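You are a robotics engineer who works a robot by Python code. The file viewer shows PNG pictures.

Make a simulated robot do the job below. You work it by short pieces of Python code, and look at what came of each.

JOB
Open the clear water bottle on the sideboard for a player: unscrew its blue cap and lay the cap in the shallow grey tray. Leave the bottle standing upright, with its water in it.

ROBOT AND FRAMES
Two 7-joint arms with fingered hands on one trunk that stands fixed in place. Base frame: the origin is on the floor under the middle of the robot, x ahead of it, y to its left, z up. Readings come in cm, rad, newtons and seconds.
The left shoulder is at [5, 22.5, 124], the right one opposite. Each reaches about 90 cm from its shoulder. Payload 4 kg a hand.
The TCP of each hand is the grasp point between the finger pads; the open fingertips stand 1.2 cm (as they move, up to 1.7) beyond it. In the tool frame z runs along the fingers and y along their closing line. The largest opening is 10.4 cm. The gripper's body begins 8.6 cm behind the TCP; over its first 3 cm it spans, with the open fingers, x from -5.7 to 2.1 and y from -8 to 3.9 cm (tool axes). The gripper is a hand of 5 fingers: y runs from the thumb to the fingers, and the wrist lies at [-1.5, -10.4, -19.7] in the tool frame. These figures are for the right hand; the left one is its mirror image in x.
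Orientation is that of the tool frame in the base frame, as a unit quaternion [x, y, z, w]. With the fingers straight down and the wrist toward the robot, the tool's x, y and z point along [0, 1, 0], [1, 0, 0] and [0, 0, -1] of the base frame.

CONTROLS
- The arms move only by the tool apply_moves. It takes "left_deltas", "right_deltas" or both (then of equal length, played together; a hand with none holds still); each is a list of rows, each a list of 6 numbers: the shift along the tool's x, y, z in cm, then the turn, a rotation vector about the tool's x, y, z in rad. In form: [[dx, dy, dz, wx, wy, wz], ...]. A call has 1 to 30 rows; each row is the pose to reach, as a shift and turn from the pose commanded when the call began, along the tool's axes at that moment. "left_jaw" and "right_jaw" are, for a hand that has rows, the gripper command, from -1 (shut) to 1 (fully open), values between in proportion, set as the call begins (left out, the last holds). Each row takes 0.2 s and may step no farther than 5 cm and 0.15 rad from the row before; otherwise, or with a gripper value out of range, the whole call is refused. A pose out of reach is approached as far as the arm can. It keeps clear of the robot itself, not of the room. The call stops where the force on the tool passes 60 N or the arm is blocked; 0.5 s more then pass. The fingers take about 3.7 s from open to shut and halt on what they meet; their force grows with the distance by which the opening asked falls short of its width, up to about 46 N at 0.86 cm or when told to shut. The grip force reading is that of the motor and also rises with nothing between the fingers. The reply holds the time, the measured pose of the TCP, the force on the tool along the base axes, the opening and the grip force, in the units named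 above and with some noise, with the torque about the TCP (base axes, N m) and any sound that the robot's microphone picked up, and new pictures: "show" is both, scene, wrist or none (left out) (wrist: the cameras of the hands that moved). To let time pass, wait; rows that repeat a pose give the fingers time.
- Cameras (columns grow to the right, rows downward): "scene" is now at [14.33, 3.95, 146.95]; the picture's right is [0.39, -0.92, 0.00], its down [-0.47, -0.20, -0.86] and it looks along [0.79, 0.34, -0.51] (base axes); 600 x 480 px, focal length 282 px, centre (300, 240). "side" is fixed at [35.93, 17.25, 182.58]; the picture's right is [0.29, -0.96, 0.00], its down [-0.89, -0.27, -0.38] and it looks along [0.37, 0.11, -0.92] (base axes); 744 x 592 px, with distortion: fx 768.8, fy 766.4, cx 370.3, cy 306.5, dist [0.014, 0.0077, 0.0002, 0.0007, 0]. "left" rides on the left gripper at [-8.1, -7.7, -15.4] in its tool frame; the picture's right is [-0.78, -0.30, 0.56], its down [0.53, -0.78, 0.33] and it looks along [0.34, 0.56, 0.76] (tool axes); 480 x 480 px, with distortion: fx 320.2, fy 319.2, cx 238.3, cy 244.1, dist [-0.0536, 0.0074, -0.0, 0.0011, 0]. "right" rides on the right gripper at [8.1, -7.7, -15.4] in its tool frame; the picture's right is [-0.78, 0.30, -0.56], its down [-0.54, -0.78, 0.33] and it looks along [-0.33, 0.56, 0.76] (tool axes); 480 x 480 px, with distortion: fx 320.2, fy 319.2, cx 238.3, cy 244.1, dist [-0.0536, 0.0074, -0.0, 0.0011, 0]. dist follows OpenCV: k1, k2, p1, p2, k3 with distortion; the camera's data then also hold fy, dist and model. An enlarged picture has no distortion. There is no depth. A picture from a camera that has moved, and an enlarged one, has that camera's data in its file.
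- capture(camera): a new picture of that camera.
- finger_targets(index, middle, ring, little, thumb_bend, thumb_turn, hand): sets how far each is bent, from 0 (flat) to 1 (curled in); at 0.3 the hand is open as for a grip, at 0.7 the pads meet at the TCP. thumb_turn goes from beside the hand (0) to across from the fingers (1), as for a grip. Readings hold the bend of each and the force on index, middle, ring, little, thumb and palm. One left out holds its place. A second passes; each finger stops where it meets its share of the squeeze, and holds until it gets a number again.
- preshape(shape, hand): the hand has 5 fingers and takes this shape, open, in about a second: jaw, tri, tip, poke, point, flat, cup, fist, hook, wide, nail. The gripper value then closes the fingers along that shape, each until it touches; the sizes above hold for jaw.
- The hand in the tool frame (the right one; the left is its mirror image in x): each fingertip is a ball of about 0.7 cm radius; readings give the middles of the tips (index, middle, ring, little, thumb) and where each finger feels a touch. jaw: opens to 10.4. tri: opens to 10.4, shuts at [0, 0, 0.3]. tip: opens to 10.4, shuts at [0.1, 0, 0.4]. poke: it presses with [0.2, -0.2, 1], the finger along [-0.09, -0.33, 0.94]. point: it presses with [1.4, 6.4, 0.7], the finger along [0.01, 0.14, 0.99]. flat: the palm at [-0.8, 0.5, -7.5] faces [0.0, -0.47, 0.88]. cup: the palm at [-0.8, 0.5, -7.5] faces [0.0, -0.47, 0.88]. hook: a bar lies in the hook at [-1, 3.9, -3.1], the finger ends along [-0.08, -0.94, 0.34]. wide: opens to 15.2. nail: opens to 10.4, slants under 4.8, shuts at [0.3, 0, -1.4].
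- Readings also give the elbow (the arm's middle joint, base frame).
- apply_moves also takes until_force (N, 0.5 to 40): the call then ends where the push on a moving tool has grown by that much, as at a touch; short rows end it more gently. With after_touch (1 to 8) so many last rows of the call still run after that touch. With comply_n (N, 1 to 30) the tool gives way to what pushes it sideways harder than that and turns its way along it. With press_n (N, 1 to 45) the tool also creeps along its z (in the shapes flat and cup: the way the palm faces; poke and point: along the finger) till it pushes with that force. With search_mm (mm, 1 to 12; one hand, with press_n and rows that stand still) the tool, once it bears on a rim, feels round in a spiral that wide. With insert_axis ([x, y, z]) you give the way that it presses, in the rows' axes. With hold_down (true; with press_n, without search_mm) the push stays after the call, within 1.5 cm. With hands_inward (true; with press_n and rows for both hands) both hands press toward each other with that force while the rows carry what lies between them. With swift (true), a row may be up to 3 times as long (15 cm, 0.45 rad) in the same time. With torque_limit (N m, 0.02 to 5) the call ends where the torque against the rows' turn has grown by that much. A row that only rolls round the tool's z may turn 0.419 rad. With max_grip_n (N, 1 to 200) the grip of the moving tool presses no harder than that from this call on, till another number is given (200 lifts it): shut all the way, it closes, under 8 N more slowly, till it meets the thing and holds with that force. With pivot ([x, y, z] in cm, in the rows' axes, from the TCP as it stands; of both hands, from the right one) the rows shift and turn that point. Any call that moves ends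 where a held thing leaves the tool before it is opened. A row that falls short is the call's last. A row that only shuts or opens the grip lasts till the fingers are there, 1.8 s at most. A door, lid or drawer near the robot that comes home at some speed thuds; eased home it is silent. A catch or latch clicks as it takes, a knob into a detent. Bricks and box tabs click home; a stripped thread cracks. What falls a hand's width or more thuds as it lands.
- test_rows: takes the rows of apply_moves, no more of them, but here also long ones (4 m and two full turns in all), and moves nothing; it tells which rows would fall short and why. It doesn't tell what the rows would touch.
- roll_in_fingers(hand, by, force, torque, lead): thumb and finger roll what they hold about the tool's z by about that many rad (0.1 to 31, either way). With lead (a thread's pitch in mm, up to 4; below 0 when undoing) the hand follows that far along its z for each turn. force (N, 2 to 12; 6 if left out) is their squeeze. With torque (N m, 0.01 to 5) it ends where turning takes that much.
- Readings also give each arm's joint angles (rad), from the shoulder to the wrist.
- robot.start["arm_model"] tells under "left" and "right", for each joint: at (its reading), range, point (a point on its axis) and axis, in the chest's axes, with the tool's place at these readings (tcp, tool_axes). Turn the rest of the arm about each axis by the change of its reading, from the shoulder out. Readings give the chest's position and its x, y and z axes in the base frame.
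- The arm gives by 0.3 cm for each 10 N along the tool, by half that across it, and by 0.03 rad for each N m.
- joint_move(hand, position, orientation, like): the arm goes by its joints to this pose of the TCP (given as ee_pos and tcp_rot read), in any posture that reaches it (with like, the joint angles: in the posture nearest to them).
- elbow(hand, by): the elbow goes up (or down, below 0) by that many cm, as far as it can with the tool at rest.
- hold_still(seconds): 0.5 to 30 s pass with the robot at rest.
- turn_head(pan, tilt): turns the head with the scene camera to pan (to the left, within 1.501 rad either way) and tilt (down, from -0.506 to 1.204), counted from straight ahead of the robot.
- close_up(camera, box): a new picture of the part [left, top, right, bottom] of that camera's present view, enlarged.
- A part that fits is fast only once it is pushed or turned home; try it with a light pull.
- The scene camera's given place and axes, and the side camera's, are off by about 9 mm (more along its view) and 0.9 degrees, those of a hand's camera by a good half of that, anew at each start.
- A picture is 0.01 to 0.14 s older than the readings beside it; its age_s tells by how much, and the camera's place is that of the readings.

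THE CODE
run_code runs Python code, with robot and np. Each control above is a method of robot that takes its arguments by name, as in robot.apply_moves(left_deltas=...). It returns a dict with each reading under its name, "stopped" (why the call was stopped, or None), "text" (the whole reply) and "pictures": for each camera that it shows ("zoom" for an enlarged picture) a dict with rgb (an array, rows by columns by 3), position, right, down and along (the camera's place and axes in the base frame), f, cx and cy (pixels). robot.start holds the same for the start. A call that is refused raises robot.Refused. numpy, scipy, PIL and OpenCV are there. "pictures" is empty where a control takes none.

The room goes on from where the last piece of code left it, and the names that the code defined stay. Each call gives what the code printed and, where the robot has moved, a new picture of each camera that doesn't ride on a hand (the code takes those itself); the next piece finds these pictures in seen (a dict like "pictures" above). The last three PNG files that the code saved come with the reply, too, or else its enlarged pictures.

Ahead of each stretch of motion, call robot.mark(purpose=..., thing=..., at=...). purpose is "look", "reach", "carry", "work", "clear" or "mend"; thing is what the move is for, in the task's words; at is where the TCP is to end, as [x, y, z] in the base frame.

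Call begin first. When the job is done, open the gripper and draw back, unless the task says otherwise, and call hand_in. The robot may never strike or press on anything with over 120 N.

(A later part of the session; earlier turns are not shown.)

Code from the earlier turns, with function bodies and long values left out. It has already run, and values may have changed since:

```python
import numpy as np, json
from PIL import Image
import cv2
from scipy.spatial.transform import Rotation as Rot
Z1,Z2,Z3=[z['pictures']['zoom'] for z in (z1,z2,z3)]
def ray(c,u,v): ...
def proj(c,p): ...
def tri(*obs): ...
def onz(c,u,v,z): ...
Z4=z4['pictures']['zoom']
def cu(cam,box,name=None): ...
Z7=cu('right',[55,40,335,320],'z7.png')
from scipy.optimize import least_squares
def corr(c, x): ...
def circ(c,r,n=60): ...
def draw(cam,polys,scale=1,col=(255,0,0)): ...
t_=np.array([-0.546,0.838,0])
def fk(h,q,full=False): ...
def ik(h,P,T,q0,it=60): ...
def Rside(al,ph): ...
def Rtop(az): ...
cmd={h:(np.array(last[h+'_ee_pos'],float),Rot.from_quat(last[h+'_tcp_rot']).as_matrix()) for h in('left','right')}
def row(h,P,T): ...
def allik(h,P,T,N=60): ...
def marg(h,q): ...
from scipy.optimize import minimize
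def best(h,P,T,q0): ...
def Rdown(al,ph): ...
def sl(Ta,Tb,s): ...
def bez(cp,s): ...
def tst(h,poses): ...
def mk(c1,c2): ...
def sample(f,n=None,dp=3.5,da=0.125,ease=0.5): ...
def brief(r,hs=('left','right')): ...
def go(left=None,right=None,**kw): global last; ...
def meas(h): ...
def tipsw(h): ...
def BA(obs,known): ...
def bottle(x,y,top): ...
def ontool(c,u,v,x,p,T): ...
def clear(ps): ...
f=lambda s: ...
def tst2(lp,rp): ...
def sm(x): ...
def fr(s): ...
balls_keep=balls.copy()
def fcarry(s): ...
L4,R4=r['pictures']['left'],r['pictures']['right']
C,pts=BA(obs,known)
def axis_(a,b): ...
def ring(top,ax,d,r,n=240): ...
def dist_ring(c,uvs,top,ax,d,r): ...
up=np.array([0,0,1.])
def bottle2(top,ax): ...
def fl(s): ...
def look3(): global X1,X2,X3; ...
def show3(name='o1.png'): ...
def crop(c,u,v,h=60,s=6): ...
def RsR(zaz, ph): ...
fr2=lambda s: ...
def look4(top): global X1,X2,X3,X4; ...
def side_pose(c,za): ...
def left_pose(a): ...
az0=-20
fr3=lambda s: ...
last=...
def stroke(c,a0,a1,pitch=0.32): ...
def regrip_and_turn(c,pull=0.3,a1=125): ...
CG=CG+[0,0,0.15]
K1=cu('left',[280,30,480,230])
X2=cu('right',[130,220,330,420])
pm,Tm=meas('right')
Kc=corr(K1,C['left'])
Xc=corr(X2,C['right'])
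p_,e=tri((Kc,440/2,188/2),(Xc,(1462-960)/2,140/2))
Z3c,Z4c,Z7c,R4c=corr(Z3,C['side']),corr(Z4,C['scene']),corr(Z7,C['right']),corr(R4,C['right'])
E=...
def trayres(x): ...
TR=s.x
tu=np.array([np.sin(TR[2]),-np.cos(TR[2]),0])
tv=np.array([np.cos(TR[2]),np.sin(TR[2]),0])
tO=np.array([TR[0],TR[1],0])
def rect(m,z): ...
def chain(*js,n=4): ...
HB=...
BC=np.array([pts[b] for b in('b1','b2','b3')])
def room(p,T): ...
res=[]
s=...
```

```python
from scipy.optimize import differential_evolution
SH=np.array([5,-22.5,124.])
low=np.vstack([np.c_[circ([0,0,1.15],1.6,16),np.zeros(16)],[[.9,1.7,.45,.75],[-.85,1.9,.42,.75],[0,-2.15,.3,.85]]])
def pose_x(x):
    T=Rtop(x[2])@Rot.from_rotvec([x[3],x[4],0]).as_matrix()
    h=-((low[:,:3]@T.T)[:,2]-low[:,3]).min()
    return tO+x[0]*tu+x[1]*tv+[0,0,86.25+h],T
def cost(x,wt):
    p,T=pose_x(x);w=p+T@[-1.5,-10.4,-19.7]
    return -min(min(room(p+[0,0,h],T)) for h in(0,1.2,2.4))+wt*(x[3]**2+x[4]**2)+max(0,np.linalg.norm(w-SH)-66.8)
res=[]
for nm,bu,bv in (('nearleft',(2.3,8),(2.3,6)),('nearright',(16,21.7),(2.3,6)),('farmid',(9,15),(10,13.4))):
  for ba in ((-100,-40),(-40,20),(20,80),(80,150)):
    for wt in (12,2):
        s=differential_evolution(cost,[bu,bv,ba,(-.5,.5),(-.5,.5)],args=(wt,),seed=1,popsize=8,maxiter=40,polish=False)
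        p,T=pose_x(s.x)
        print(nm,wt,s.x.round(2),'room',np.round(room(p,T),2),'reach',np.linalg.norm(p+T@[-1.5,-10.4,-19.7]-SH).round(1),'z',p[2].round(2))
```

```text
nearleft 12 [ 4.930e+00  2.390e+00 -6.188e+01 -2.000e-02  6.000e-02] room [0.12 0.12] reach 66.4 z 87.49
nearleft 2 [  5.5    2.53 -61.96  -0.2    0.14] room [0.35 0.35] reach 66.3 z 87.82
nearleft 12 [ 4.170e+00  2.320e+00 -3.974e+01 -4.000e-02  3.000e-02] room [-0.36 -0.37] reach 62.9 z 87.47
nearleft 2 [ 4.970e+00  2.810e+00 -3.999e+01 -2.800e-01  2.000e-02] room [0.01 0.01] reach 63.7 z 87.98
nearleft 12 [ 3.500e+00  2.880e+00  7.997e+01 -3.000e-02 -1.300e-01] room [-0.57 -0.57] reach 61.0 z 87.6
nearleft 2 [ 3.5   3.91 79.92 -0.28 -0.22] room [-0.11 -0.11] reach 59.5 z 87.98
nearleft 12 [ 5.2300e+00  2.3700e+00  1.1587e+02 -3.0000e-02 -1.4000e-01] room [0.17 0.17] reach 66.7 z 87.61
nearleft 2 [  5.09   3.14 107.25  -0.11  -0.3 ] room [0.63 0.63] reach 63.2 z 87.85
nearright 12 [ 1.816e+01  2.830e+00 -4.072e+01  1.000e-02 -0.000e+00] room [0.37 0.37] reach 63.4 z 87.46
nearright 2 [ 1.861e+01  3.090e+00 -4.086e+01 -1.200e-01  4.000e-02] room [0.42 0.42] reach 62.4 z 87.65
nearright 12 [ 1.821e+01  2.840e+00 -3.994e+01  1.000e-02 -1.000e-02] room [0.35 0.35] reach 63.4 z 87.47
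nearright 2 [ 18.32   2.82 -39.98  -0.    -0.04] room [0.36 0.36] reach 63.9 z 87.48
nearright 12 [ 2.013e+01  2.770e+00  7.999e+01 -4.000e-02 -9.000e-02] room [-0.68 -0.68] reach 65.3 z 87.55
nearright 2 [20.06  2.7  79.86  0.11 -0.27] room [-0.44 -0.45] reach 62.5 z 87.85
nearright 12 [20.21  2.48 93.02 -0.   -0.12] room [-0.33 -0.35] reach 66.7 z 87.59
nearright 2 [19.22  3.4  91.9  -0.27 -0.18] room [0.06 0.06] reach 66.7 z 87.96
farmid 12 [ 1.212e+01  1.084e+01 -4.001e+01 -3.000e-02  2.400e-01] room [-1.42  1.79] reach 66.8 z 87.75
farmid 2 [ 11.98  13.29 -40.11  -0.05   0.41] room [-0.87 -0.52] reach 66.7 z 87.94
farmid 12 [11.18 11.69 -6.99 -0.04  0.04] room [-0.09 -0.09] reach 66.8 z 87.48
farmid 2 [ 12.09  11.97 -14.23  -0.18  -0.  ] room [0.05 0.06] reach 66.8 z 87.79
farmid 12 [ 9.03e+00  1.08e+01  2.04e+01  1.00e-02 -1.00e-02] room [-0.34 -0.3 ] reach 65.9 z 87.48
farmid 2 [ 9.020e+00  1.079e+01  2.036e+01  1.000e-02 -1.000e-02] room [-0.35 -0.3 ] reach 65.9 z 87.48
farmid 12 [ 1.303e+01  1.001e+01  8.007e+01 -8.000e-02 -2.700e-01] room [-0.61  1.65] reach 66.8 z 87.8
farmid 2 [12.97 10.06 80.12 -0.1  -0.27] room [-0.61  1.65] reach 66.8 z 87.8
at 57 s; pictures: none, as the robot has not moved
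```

```python
s=differential_evolution(cost,[(3,7),(2.3,5),(95,125),(-.3,.3),(-.4,.1)],args=(3.5,),seed=1,popsize=10,maxiter=60,polish=False)
PL,TL=pose_x(s.x);print(s.x.round(2),PL,room(PL,TL))
p,T=cmd['right'];p1=p+[0,0,1.5];AB=PL+[0,0,5.0]
fc=lambda s:(bez([p1,p1+[0.5,-0.5,4],AB+[0,0,19],AB],s),sl(T,TL,sm((s-0.15)/0.7)))
rp=[(p+[0,0,0.6],T),(p1,T)]+sample(fc,dp=2.6)
t=tst('right',rp+[(PL-[0,0,.5],TL)]);print(len(rp),t)
print(np.array([a for a,b in rp]).round(1))
if t.startswith('every'):
    robot.mark(purpose='carry',thing='blue cap',at=[float(v) for v in PL])
    r=go(right=rp,show='wrist');brief(last,['left'])
    R5=r['pictures']['right'];X3=cu('scene',[270,290,400,394]);X4=cu('side',[340,320,560,496])
    pl=[rect(0,TR[5]),rect(0.8,86.25),circ([PL[0],PL[1],86.25],1.6)]+[b[None] for b in BC]
    Image.fromarray(draw(corr(R5,C['right']),pl,2)).save('r1.png')
    Image.fromarray(np.hstack([cv2.resize(draw(corr(X3,C['scene']),pl,1),(738,590)),draw(corr(X4,C['side']),pl,1)])).save('s1.png')
```

```text
[  5.14   2.67 112.41  -0.12  -0.23] [62.25212774  9.96209578 87.76923351] (np.float64(0.5684099273113808), np.float64(0.5687413833944811))
15 every row is in reach
[[ 51.7  21.  108.5]
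 [ 51.7  21.  109.4]
 [ 52.   20.7 110.3]
 [ 53.2  19.4 111.1]
 [ 54.9  17.6 111.1]
 [ 56.5  15.9 110.2]
 [ 58.   14.4 108.9]
 [ 59.2  13.2 107.2]
 [ 60.2  12.1 105.2]
 [ 61.   11.3 103. ]
 [ 61.6  10.7 100.6]
 [ 61.9  10.3  98.2]
 [ 62.2  10.1  95.7]
 [ 62.2  10.   93.8]
 [ 62.3  10.   92.8]]
t 60.8 stopped None
right {'ee_pos': [62.28, 9.93, 92.66], 'tcp_rot': [-0.193, 0.973, 0.078, 0.1], 'contact_force': [0.3, -1.0, -0.2], 'torque': [0.0, 0.0, -0.05], 'gripper_width': 2.28, 'grasp_force': 12.5, 'shape': 'tri', 'bend': [0.63, 0.61, 1.0, 1.0, 0.6, 1.0], 'finger forces': [3.3, 6.8, 0.0, 0.0, 10.7, 0.0], 'fingertips': [[0.93, 1.54, 0.36], [-0.86, 1.94, 0.44], [-2.48, -0.37, -6.6], [-3.69, -0.54, -7.13], [0.03, -2.13, 0.26]], 'touch': [[0.57, 1.21, 0.35], [-0.88, 1.37, 0.45], None, None, [-0.12, -1.58, 0.32]], 'joint angles': [1.309, 0.08, -1.457, 0.817, 2.051, -1.08, -1.536], 'elbow': [38.92, -23.23, 115.28]}
{"right joints allow a turn about the tool's z of": [0.698, -0.349]}
t 60.8 stopped None
left {'ee_pos': [51.54, 20.83, 95.31], 'tcp_rot': [0.148, 0.808, -0.096, 0.562], 'contact_force': [-0.8, 0.7, -0.6], 'torque': [0.03, 0.02, -0.01], 'gripper_width': 4.35, 'grasp_force': 30.1, 'shape': 'jaw', 'bend': [0.51, 0.5, 0.5, 0.55, 0.55, 1.0], 'finger forces': [17.0, 8.2, 4.4, 0.0, 29.9, 0.0], 'fingertips': [[-0.55, 3.29, 0.34], [1.07, 3.28, 0.44], [2.76, 3.32, 0.08], [4.28, 2.88, -1.18], [0.0, -3.38, 0.26]], 'touch': [[-0.61, 2.82, 0.37], [1.12, 2.75, 0.39], [2.72, 2.77, 0.02], None, [0.02, -2.97, 0.35]], 'joint angles': [-0.019, 0.517, -0.548, 2.192, -0.696, -1.204, 2.473], 'elbow': [6.15, 38.96, 92.98]}
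{"right joints allow a turn about the tool's z of": [0.698, -0.349]}
at 61 s; pictures: scene, side, r1.png, s1.png
```

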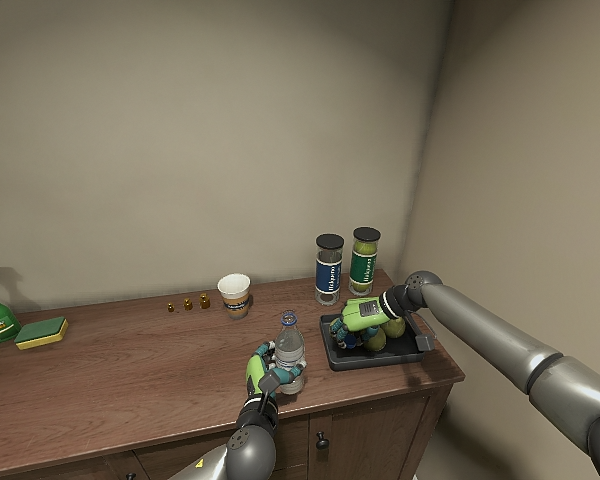

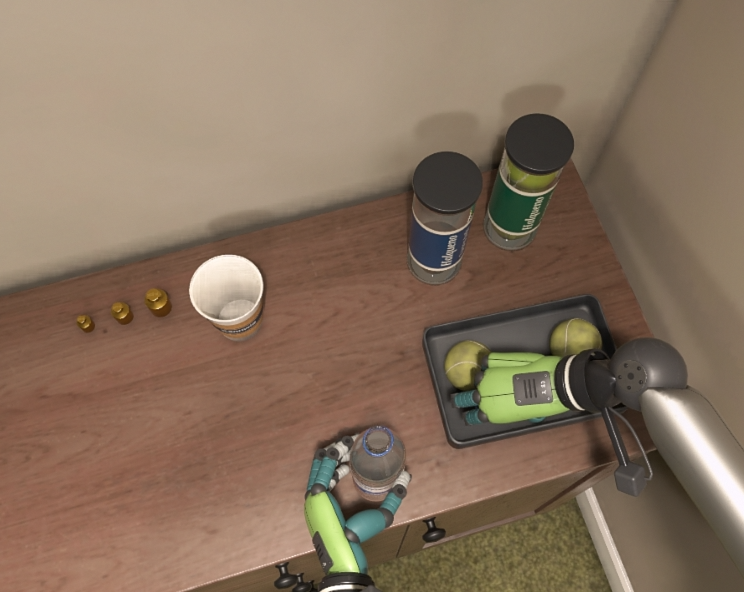

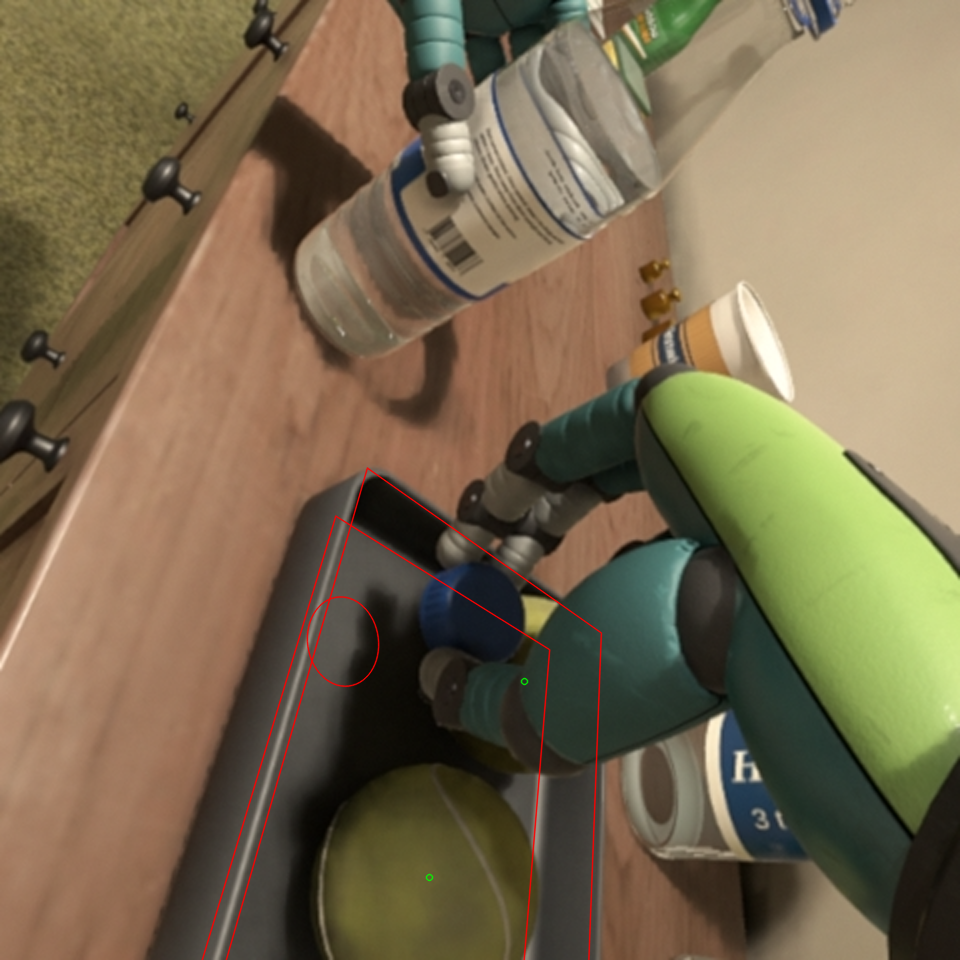

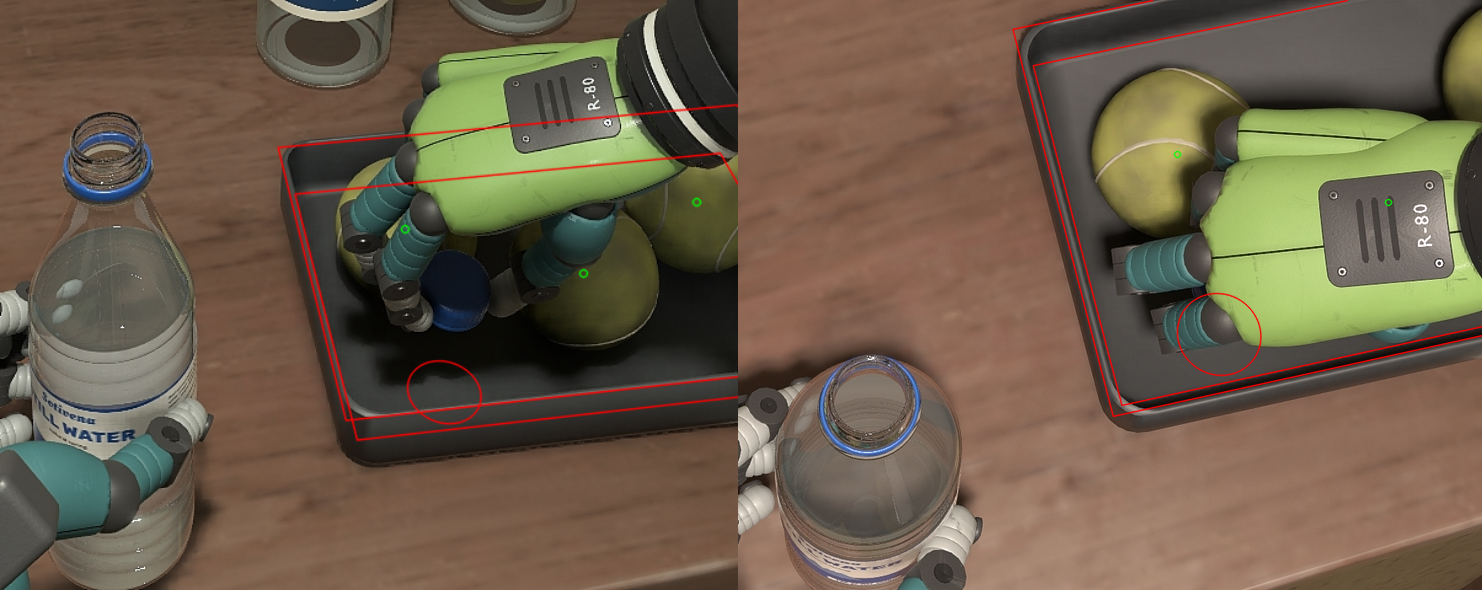

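```python
rp=[(PL+[0,0,h],TL) for h in(4,3,2,1.2,0.7,0.35,0.1,-0.1,-0.3)]
r=go(right=rp,until_force=2.5,show='wrist');print(r['text'][:200])
X2=cu('right',[130,200,370,440]);X3=cu('scene',[305,305,405,385])
Image.fromarray(np.hstack([draw(X2,[],2),draw(X3,[],2)])).save('o1.png')
```

```text
t 63.8 stopped stopped in row 9 (right hand): the force on the tool changed by as much as was asked; the commanded pose now lies on the row's line, as far along as the tool got
right {'ee_pos': [62.26, 9.76, 87.99], 'tcp_rot': [-0.192, 0.973, 0.078, 0.101], 'contact_force': [-0.1, -0.3, 0.5], 'torque': [-0.02, 0.01, -0.03], 'gripper_width': 2.33, 'grasp_force': 11.7, 'shape': 'tri', 'bend': [0.63, 0.62, 1.0, 1.0, 0.6, 1.0], 'finger forces': [3.3, 7.9, 0.0, 0.0, 11.9, 0.0], 'fingertips': [[0.93, 1.54, 0.36], [-0.95, 1.79, 0.28], [-2.48, -0.37, -6.6], [-3.69, -0.54, -7.13], [0.02, -2.15, 0.29]], 'touch': [[0.62, 1.18, 0.36], [-0.78, 1.27, 0.31], None, None, [-0.13, -1.67, 0.27]], 'joint angles': [1.232, 0.038, -1.436, 0.717, 2.025, -1.068, -1.627], 'elbow': [37.9, -21.74, 112.28]}
{"right joints allow a turn about the tool's z of": [0.698, -0.349], 'stopped in row 9 (right hand)': "the force on the tool changed by as much as was asked; the commanded pose now lies on the row's line, as far along as the tool got"}
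time: 63.8
left_ee_pos: [51.51, 20.82, 95.32]
left_tcp_rot: [0.147, 0.808, -0.097, 0.562]
left_contact_force: [-1.1, -1.3, -0.2]
left_torque: [0.01, -0.01, -0.05]
left_gripper_width: 4.35
left_grasp_f
at 64 s; pictures: scene, side
```

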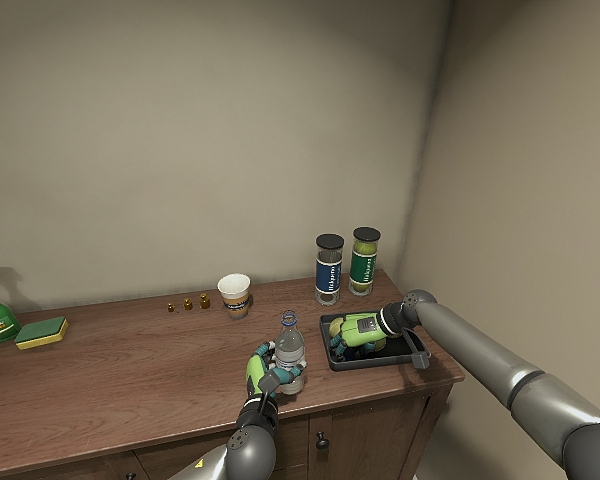

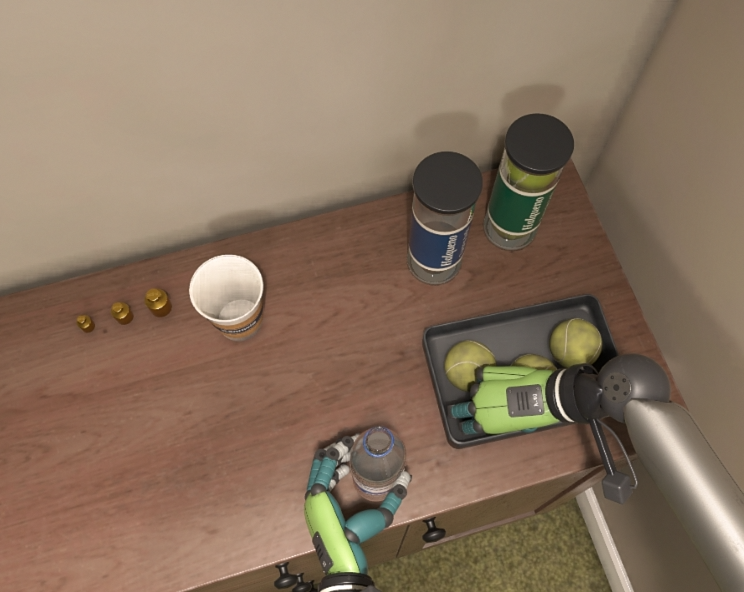

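```python
Image.fromarray(np.hstack([draw(X2,[],2),draw(X3,[],2)[:,:960]])).save('o3.png')
print(room(*meas('right')))
```

```text
(np.float64(0.5035596992292386), np.float64(0.5309077074431037))
at 64 s; pictures: o3.png
```

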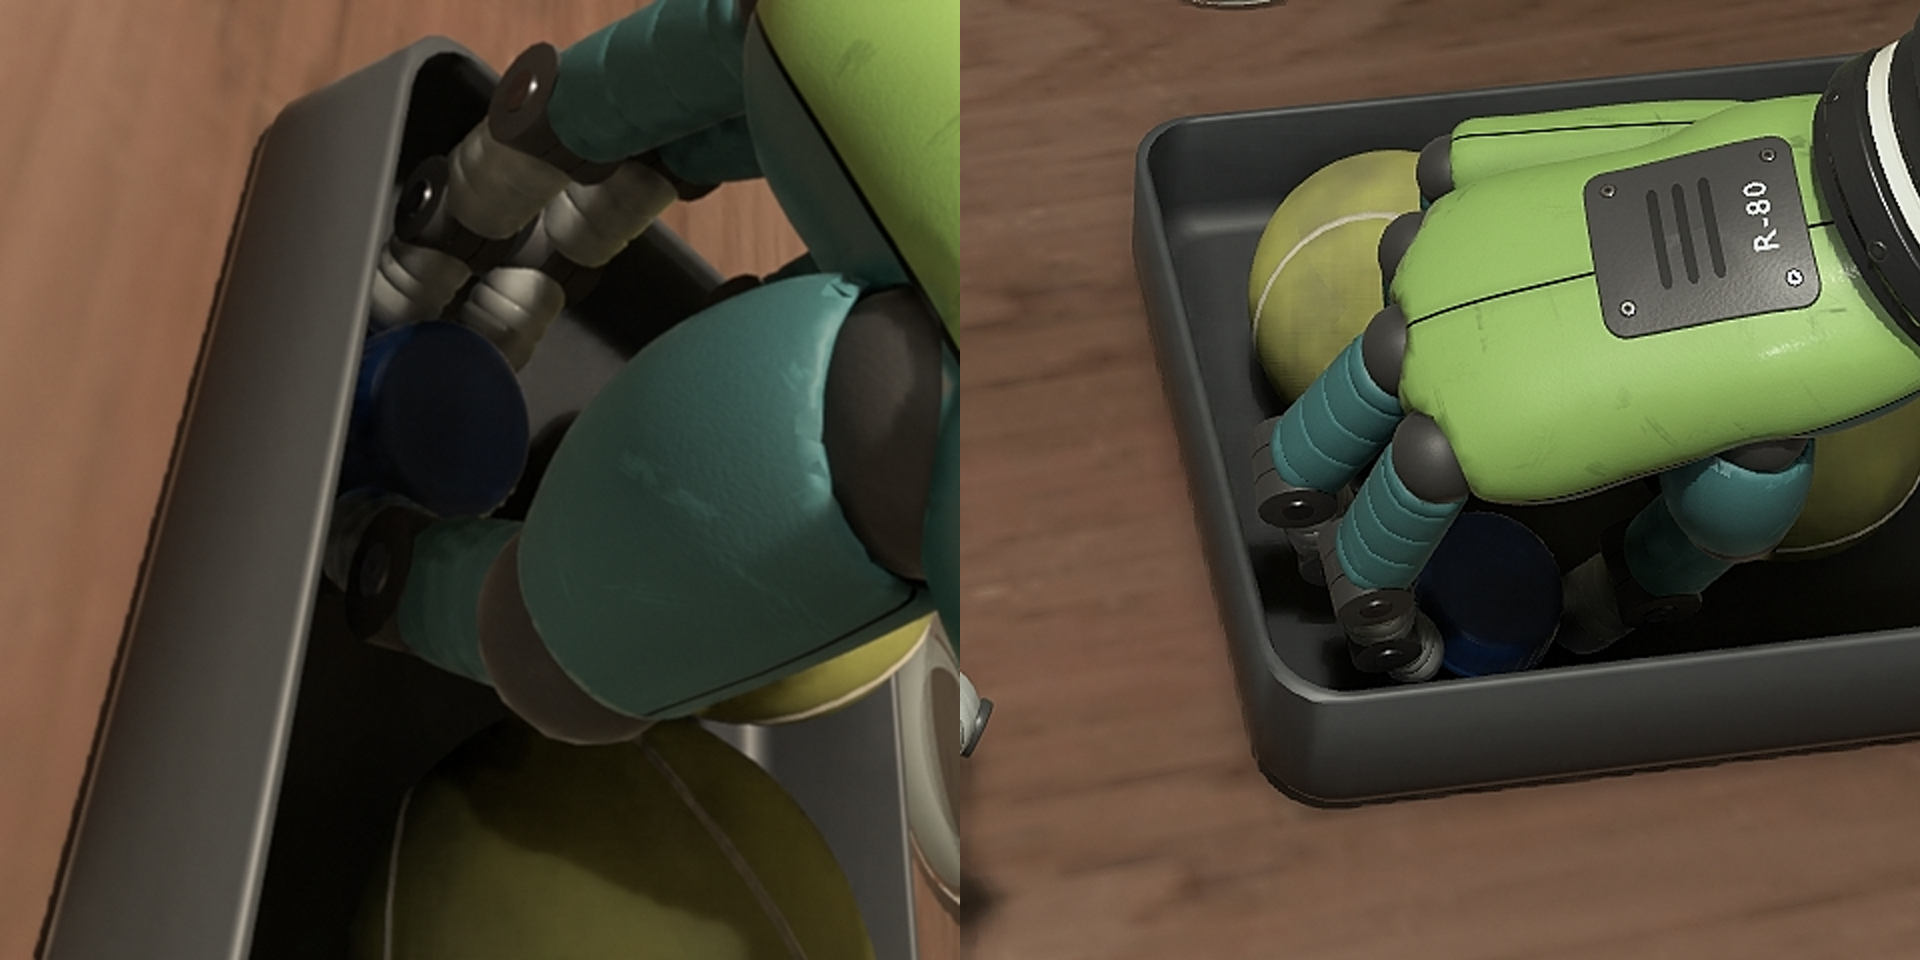

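```python
p=np.array([PL[0],PL[1],last['right_ee_pos'][2]]);cmd['right']=(p,TL)
REST=np.array([59.5,3.0,116.])
q,e=ik('right',REST,TL,last['right_joint angles'],200);el=fk('right',q,True)[2][3];print(el,el@t_)
robot.mark(purpose='clear',thing='blue cap',at=[float(v) for v in REST])
r=go(right=[(p,TL)],right_jaw=-0.36)
if max(r['right_finger forces'])<0.6:
    p1=p+[0,0,3.5]
    rp=[(p+[0,0,h],TL) for h in(0.6,1.8,3.5)]+[(bez([p1,p1+[0,0,9],REST],s),TL) for s in(.13,.27,.41,.55,.68,.8,.9,.97,1)]
    t=tst('right',rp);print(t)
    if t.startswith('every'): r=go(right=rp)
X3=cu('scene',[305,295,435,399],'s3.png');X4=cu('side',[400,270,660,470],'s4.png')
```

```text
[ 38.62082444 -32.15394229 126.31246151] -48.03197378737065
t 65.0 stopped None
right {'ee_pos': [62.26, 9.77, 88.01], 'tcp_rot': [-0.192, 0.973, 0.077, 0.101], 'contact_force': [0.1, 0.6, 0.6], 'mean force': [-0.23, 0.11, 1.02], 'torque': [-0.02, -0.01, 0.03], 'gripper_width': 3.35, 'grasp_force': 0.0, 'shape': 'tri', 'bend': [0.59, 0.58, 1.0, 1.0, 0.56, 1.0], 'finger forces': [0.1, 0.1, 0.0, 0.0, 1.2, 0.0], 'fingertips': [[0.87, 2.08, 0.38], [-0.93, 2.34, 0.4], [-2.48, -0.37, -6.6], [-3.69, -0.54, -7.13], [-0.03, -2.67, 0.26]], 'touch': [None, None, None, None, [0.35, -3.09, 1.21]], 'joint angles': [1.232, 0.038, -1.436, 0.719, 2.025, -1.066, -1.627], 'elbow': [37.9, -21.74, 112.28]}
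{"right joints allow a turn about the tool's z of": [0.698, -0.349]}
at 65 s; pictures: scene, side, s3.png, s4.png
```

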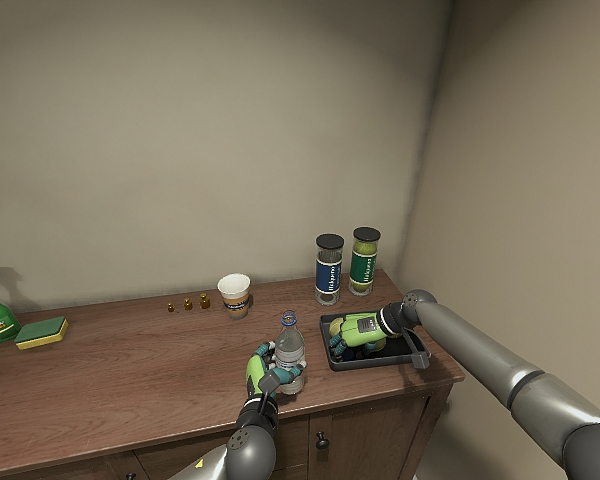

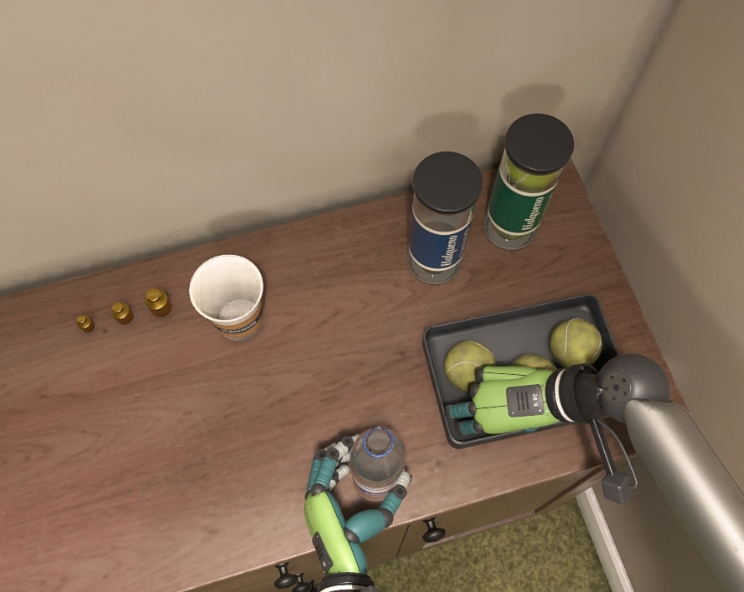

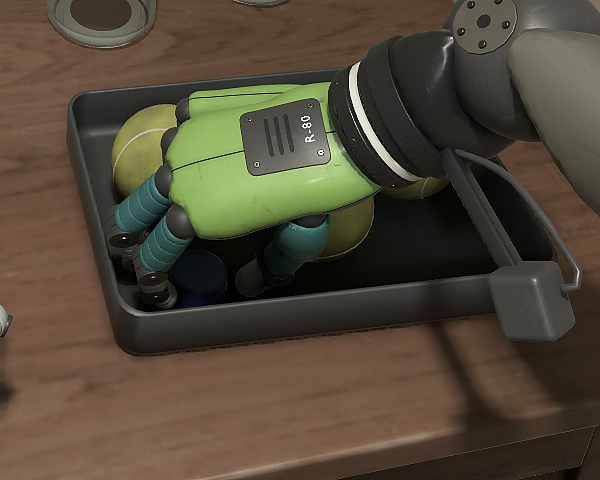

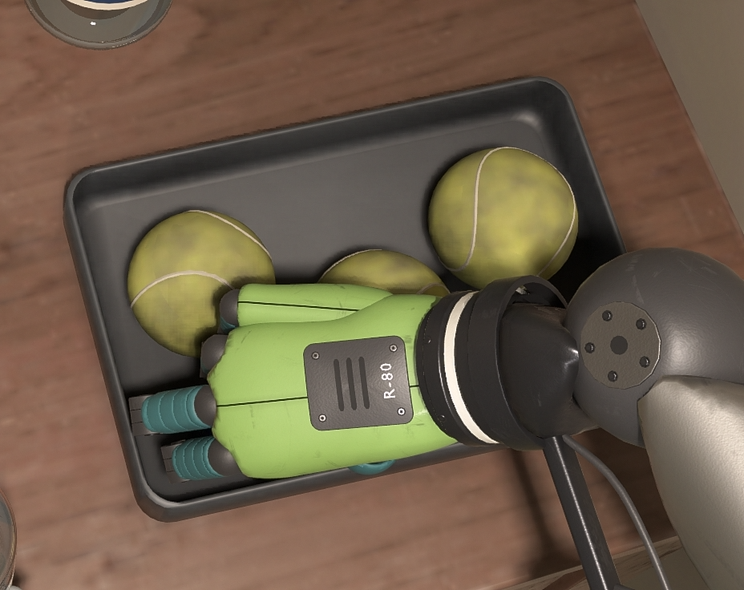

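```python
p1=p+[0,0,3.5]
rp=[(p+[0,0,h],TL) for h in(0.6,1.8,3.5)]+[(bez([p1,p1+[0,0,9],REST],s),TL) for s in(.13,.27,.41,.55,.68,.8,.9,.97,1)]
pl0,Tl0=cmd['left'];aF=26;TF=Rside(aF,20);hf=Rside(aF,0)[:,2]
F=np.array([74.25,34.6,95.25])
def fb(s): return bez([pl0+[0,0,0.5],pl0+[1.5,1,2.6],F+[-1.5,-1,2.4],F+[0,0,0.6]],s),Rside(-20+(aF+20)*sm(s/0.75),20)
lp=[(pl0,Tl0)]*4+[(pl0+[0,0,0.5],Tl0)]+[fb(s) for s in np.linspace(0,1,19)[1:]]
rp+=[rp[-1]]*(len(lp)-len(rp))
t=tst2(lp,rp).split('\n')[0];print(t,clear(lp)[0])
gap=min(np.linalg.norm((a+np.array([[-9,-8.8,-16.9],[1.5,-10.4,-19.7],[0,-4,0]])@Ta_.T)[:,None]-(b+HB[:,:3]@Tb_.T)[None],axis=2).min() for (a,Ta_),(b,Tb_) in zip(lp,rp));print('gap',gap)
if t.startswith('every') and gap>7.5:
    robot.mark(purpose='carry',thing='clear water bottle',at=[float(v) for v in F])
    r=go(left=lp,right=rp)
    X1=cu('left',[130,60,470,400]);X3=cu('scene',[223,230,323,330]);X4=cu('side',[180,180,420,372]);X5=cu('side',[400,270,660,470],'s4.png')
    pm,Tm=meas('left');cn=np.array([pm[0],pm[1],pm[2]+12.22])
    pl=bottle2(cn,up)
    Image.fromarray(draw(corr(X1,C['left']),pl,2)).save('l1.png')
    Image.fromarray(np.hstack([cv2.resize(draw(corr(X3,C['scene']),pl,1),(738,590)),draw(corr(X4,C['side']),pl,1)])).save('s1.png')
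```

```text
every row is in reach 1.25
gap 10.191336028084244
t 69.9 stopped None
left {'ee_pos': [74.14, 34.5, 96.21], 'tcp_rot': [-0.176, 0.799, 0.134, 0.559], 'contact_force': [0.4, -0.3, -4.4], 'torque': [-0.01, -0.04, -0.03], 'gripper_width': 4.37, 'grasp_force': 29.8, 'shape': 'jaw', 'bend': [0.51, 0.5, 0.5, 0.55, 0.55, 1.0], 'finger forces': [16.4, 7.8, 4.0, 0.0, 28.1, 0.1], 'fingertips': [[-0.66, 3.21, 0.41], [1.07, 3.28, 0.44], [2.85, 3.27, -0.01], [4.28, 2.88, -1.18], [0.0, -3.38, 0.26]], 'touch': [[-0.5, 2.79, 0.41], [1.12, 2.74, 0.46], [2.69, 2.83, 0.2], None, [-0.04, -2.99, 0.3]], 'joint angles': [0.726, 0.086, -0.37, 1.026, -0.979, -1.435, 2.747], 'elbow': [29.55, 24.98, 99.22]}
right {'ee_pos': [59.57, 2.88, 115.9], 'tcp_rot': [-0.192, 0.973, 0.078, 0.1], 'contact_force': [1.1, -0.3, 0.3], 'torque': [0.01, -0.01, 0.0], 'gripper_width': 3.43, 'grasp_force': 0.1, 'shape': 'tri', 'bend': [0.57, 0.57, 0.95, 0.96, 0.57, 1.0], 'finger forces': [0.0, 0.0, 0.0, 0.1, 0.1, 0.1], 'fingertips': [[0.89, 2.36, 0.39], [-0.92, 2.46, 0.4], [-2.51, -0.65, -5.65], [-3.6, -0.84, -6.23], [0.14, -2.5, 0.32]], 'joint angles': [1.618, 0.335, -1.332, 1.166, 2.117, -1.307, -1.215], 'elbow': [38.49, -32.2, 126.22]}
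{"left joints allow a turn about the tool's z of": [3.665, -1.222], "right joints allow a turn about the tool's z of": [4.189, -1.571]}
at 70 s; pictures: scene, side, s4.png, l1.png, s1.png
```

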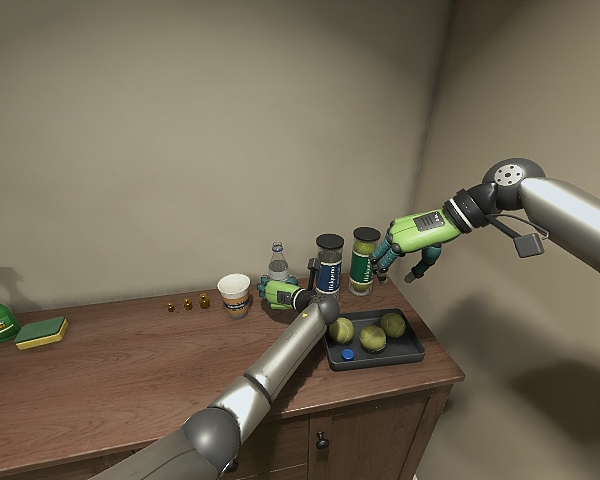

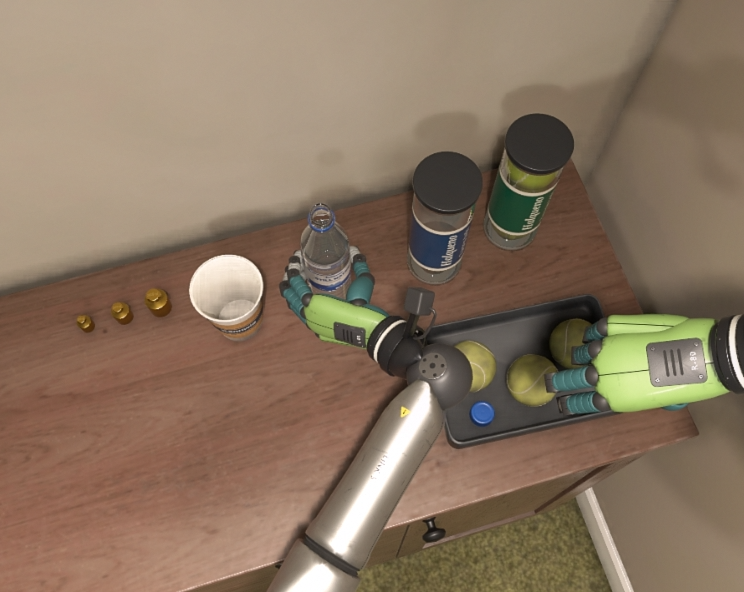

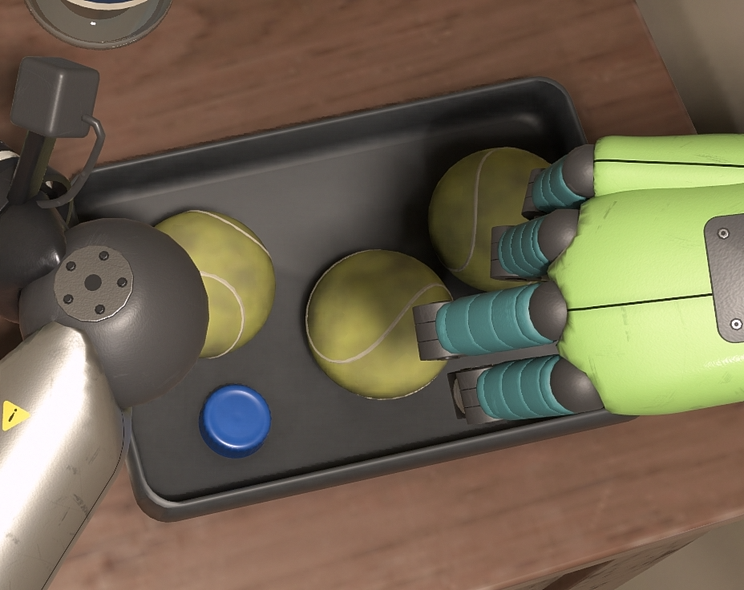

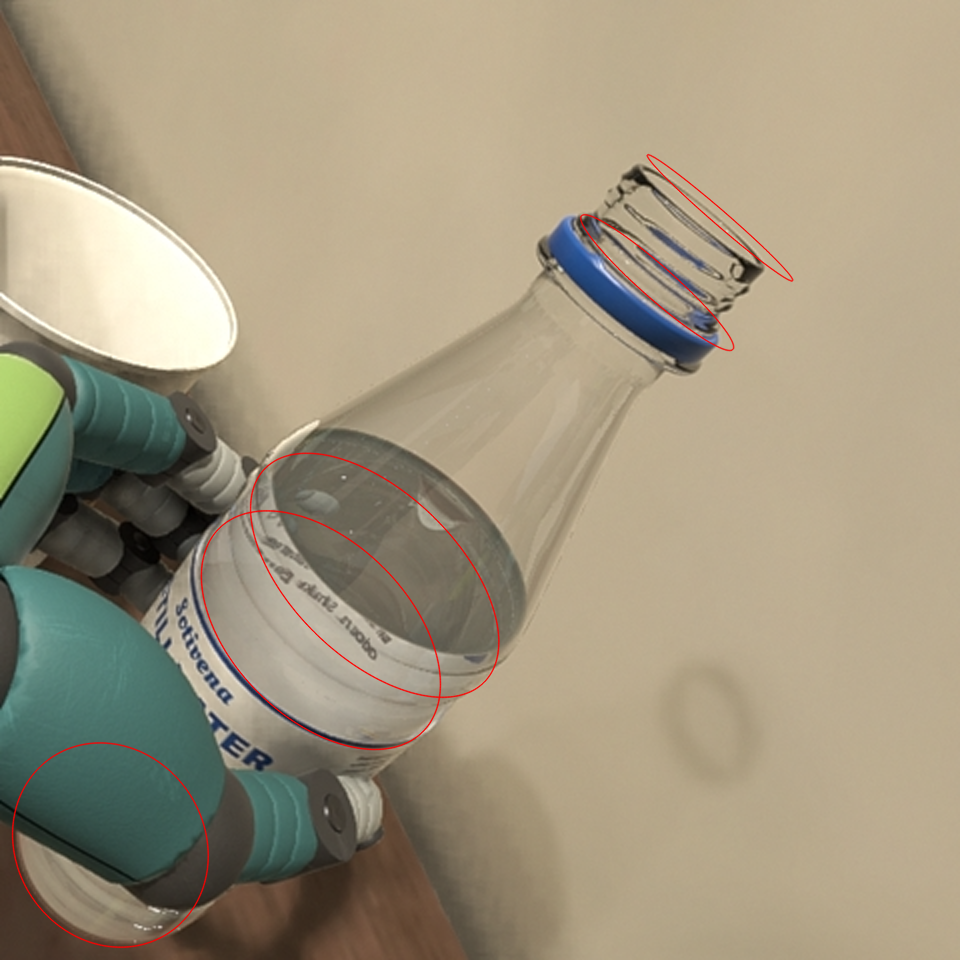

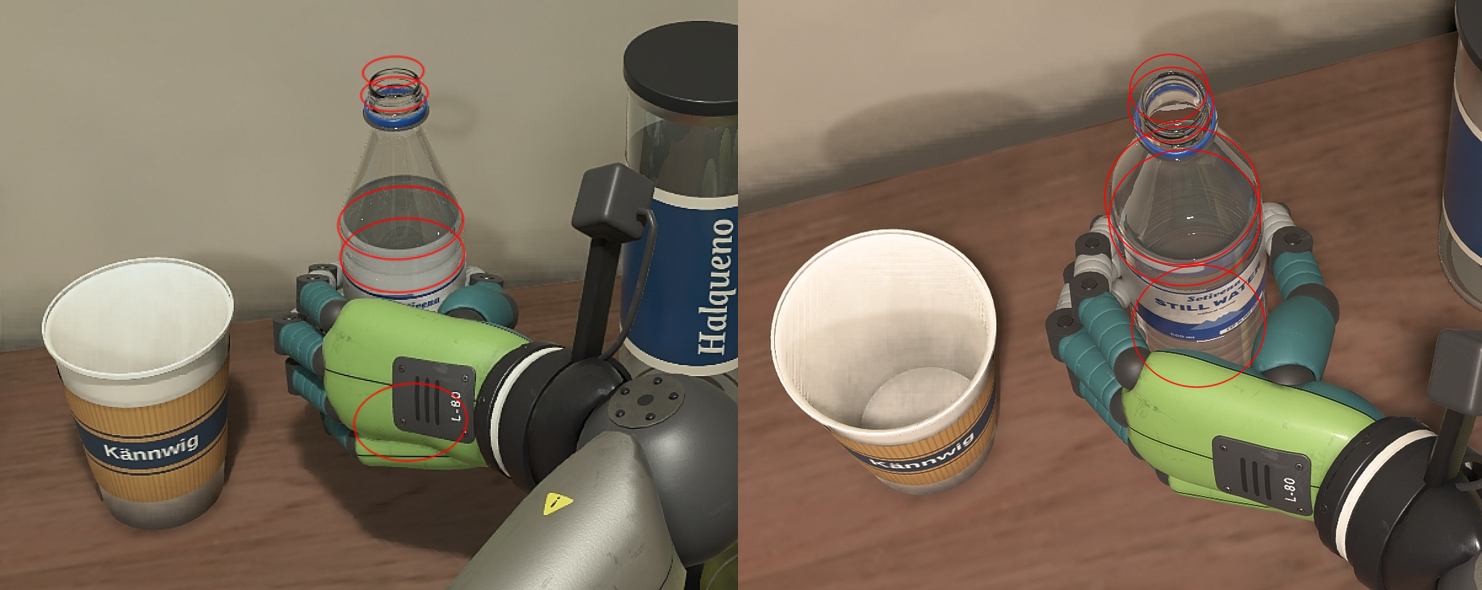

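```python
r=go(left=[(F+[0,0,h],TF) for h in(0.25,0,-0.2,-0.35,-0.5)],until_force=5)
```

```text
t 71.2 stopped None
left {'ee_pos': [74.31, 34.37, 95.23], 'tcp_rot': [-0.176, 0.798, 0.135, 0.56], 'contact_force': [1.4, 0.7, -1.7], 'torque': [0.06, 0.03, 0.0], 'gripper_width': 4.38, 'grasp_force': 30.0, 'shape': 'jaw', 'bend': [0.51, 0.5, 0.51, 0.55, 0.55, 1.0], 'finger forces': [16.7, 7.8, 4.1, 0.0, 28.0, 0.0], 'fingertips': [[-0.66, 3.21, 0.41], [1.07, 3.28, 0.44], [2.7, 3.35, 0.0], [4.28, 2.88, -1.18], [-0.13, -3.38, 0.3]], 'touch': [[-0.63, 2.78, 0.39], [1.07, 2.76, 0.33], [2.71, 2.83, 0.23], None, [-0.15, -3.02, 0.33]], 'joint angles': [0.724, 0.082, -0.372, 0.997, -0.986, -1.421, 2.775], 'elbow': [29.35, 24.79, 98.88]}
{"left joints allow a turn about the tool's z of": [3.84, -1.047]}
at 71 s; pictures: scene, side
```

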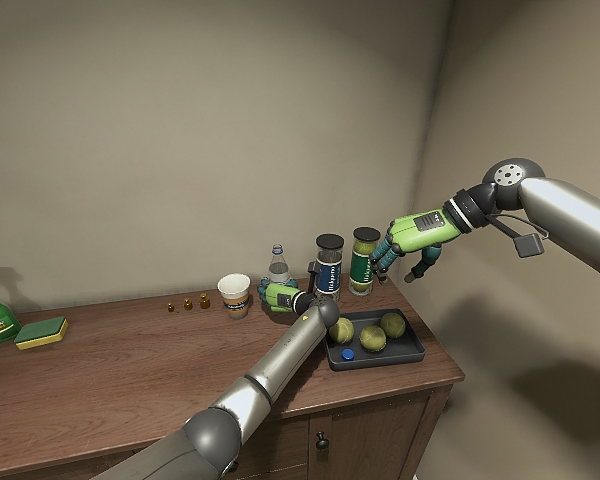

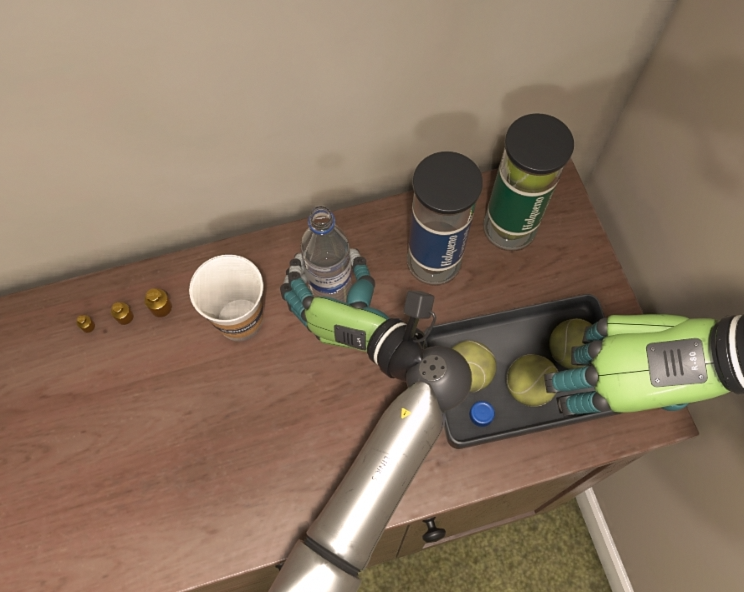

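```python
balls=balls_keep;B=np.array([74.15,34.3,0])
p,T=cmd['left'];END=p-21*hf-1.0*TF[:,1]+[0,0,7]
fo=lambda s:(bez([p,p-5*hf-0.3*TF[:,1],p-12*hf-2.2*TF[:,1]+[0,0,2],END],s),Rside(aF-8*sm((s-0.5)/0.5),20))
lp=[fo(s) for s in(.04,.12,.22,.33,.44,.55,.66,.76,.85,.93,.98,1)]
print(clear([fo(s) for s in np.linspace(0,1,50)]),tst('left',lp))
robot.mark(purpose='clear',thing='clear water bottle',at=[float(v) for v in END])
r=go(left=[(p,T)],left_jaw=0.58)
if max(r['left_finger forces'])<0.5 and r['left_gripper_width']>7.3:
    r=go(left=lp,right=[cmd['right']]*len(lp),right_jaw=1.0)
X3=cu('scene',[223,230,323,330]);X4=cu('side',[240,180,380,320]);X5=cu('scene',[280,215,480,405],'s4.png')
Image.fromarray(np.hstack([Z1['rgb'],X3['rgb']])).save('o1.png')
Image.fromarray(np.hstack([Z2['rgb'],X4['rgb']])).save('o2.png')
```

```text
(np.float64(1.25), np.float64(0.95)) every row is in reach
t 72.8 stopped None
left {'ee_pos': [74.14, 34.33, 95.11], 'tcp_rot': [-0.176, 0.799, 0.135, 0.559], 'contact_force': [0.7, -0.7, 0.3], 'mean force': [0.18, 0.54, 0.19], 'torque': [0.0, -0.04, -0.04], 'gripper_width': 8.07, 'grasp_force': 0.2, 'shape': 'jaw', 'bend': [0.39, 0.38, 0.38, 0.41, 0.4, 0.98], 'finger forces': [0.1, 0.1, 0.0, 0.1, 0.1, 0.1], 'fingertips': [[-0.65, 4.84, 0.37], [1.17, 4.8, 0.44], [2.79, 4.91, 0.01], [4.16, 4.57, -1.35], [0.07, -4.93, 0.3]], 'joint angles': [0.723, 0.082, -0.372, 0.998, -0.986, -1.422, 2.775], 'elbow': [29.77, 25.04, 98.92]}
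{"left joints allow a turn about the tool's z of": [3.84, -1.047]}
t 75.4 stopped None
left {'ee_pos': [55.66, 24.26, 102.02], 'tcp_rot': [-0.121, 0.81, 0.094, 0.566], 'contact_force': [-1.1, -1.3, -0.2], 'torque': [-0.01, 0.01, 0.0], 'gripper_width': 8.04, 'grasp_force': 0.1, 'shape': 'jaw', 'bend': [0.39, 0.38, 0.38, 0.41, 0.4, 0.98], 'finger forces': [0.1, 0.0, 0.0, 0.1, 0.1, 0.0], 'fingertips': [[-0.65, 4.84, 0.37], [1.17, 4.8, 0.44], [2.79, 4.91, 0.01], [4.16, 4.57, -1.35], [0.07, -4.93, 0.3]], 'joint angles': [0.319, 0.122, -0.541, 1.936, -1.066, -1.775, 2.384], 'elbow': [17.56, 25.61, 91.43]}
right {'ee_pos': [59.53, 2.86, 115.92], 'tcp_rot': [-0.192, 0.973, 0.078, 0.101], 'contact_force': [0.1, 0.1, 0.4], 'torque': [0.0, -0.02, 0.01], 'gripper_width': 9.83, 'grasp_force': 0.1, 'shape': 'tri', 'bend': [0.31, 0.3, 0.95, 0.96, 0.33, 0.97], 'finger forces': [0.0, 0.0, 0.0, 0.0, 0.1, 0.0], 'fingertips': [[0.84, 5.69, 0.3], [-0.89, 5.86, 0.38], [-2.51, -0.65, -5.65], [-3.6, -0.84, -6.23], [0.01, -5.9, 0.13]], 'joint angles': [1.618, 0.335, -1.332, 1.166, 2.117, -1.309, -1.215], 'elbow': [38.49, -32.2, 126.22]}
{"left joints allow a turn about the tool's z of": [6.283, -0.698], "right joints allow a turn about the tool's z of": [4.189, -1.571]}
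at 75 s; pictures: scene, side, s4.png, o1.png, o2.png
```

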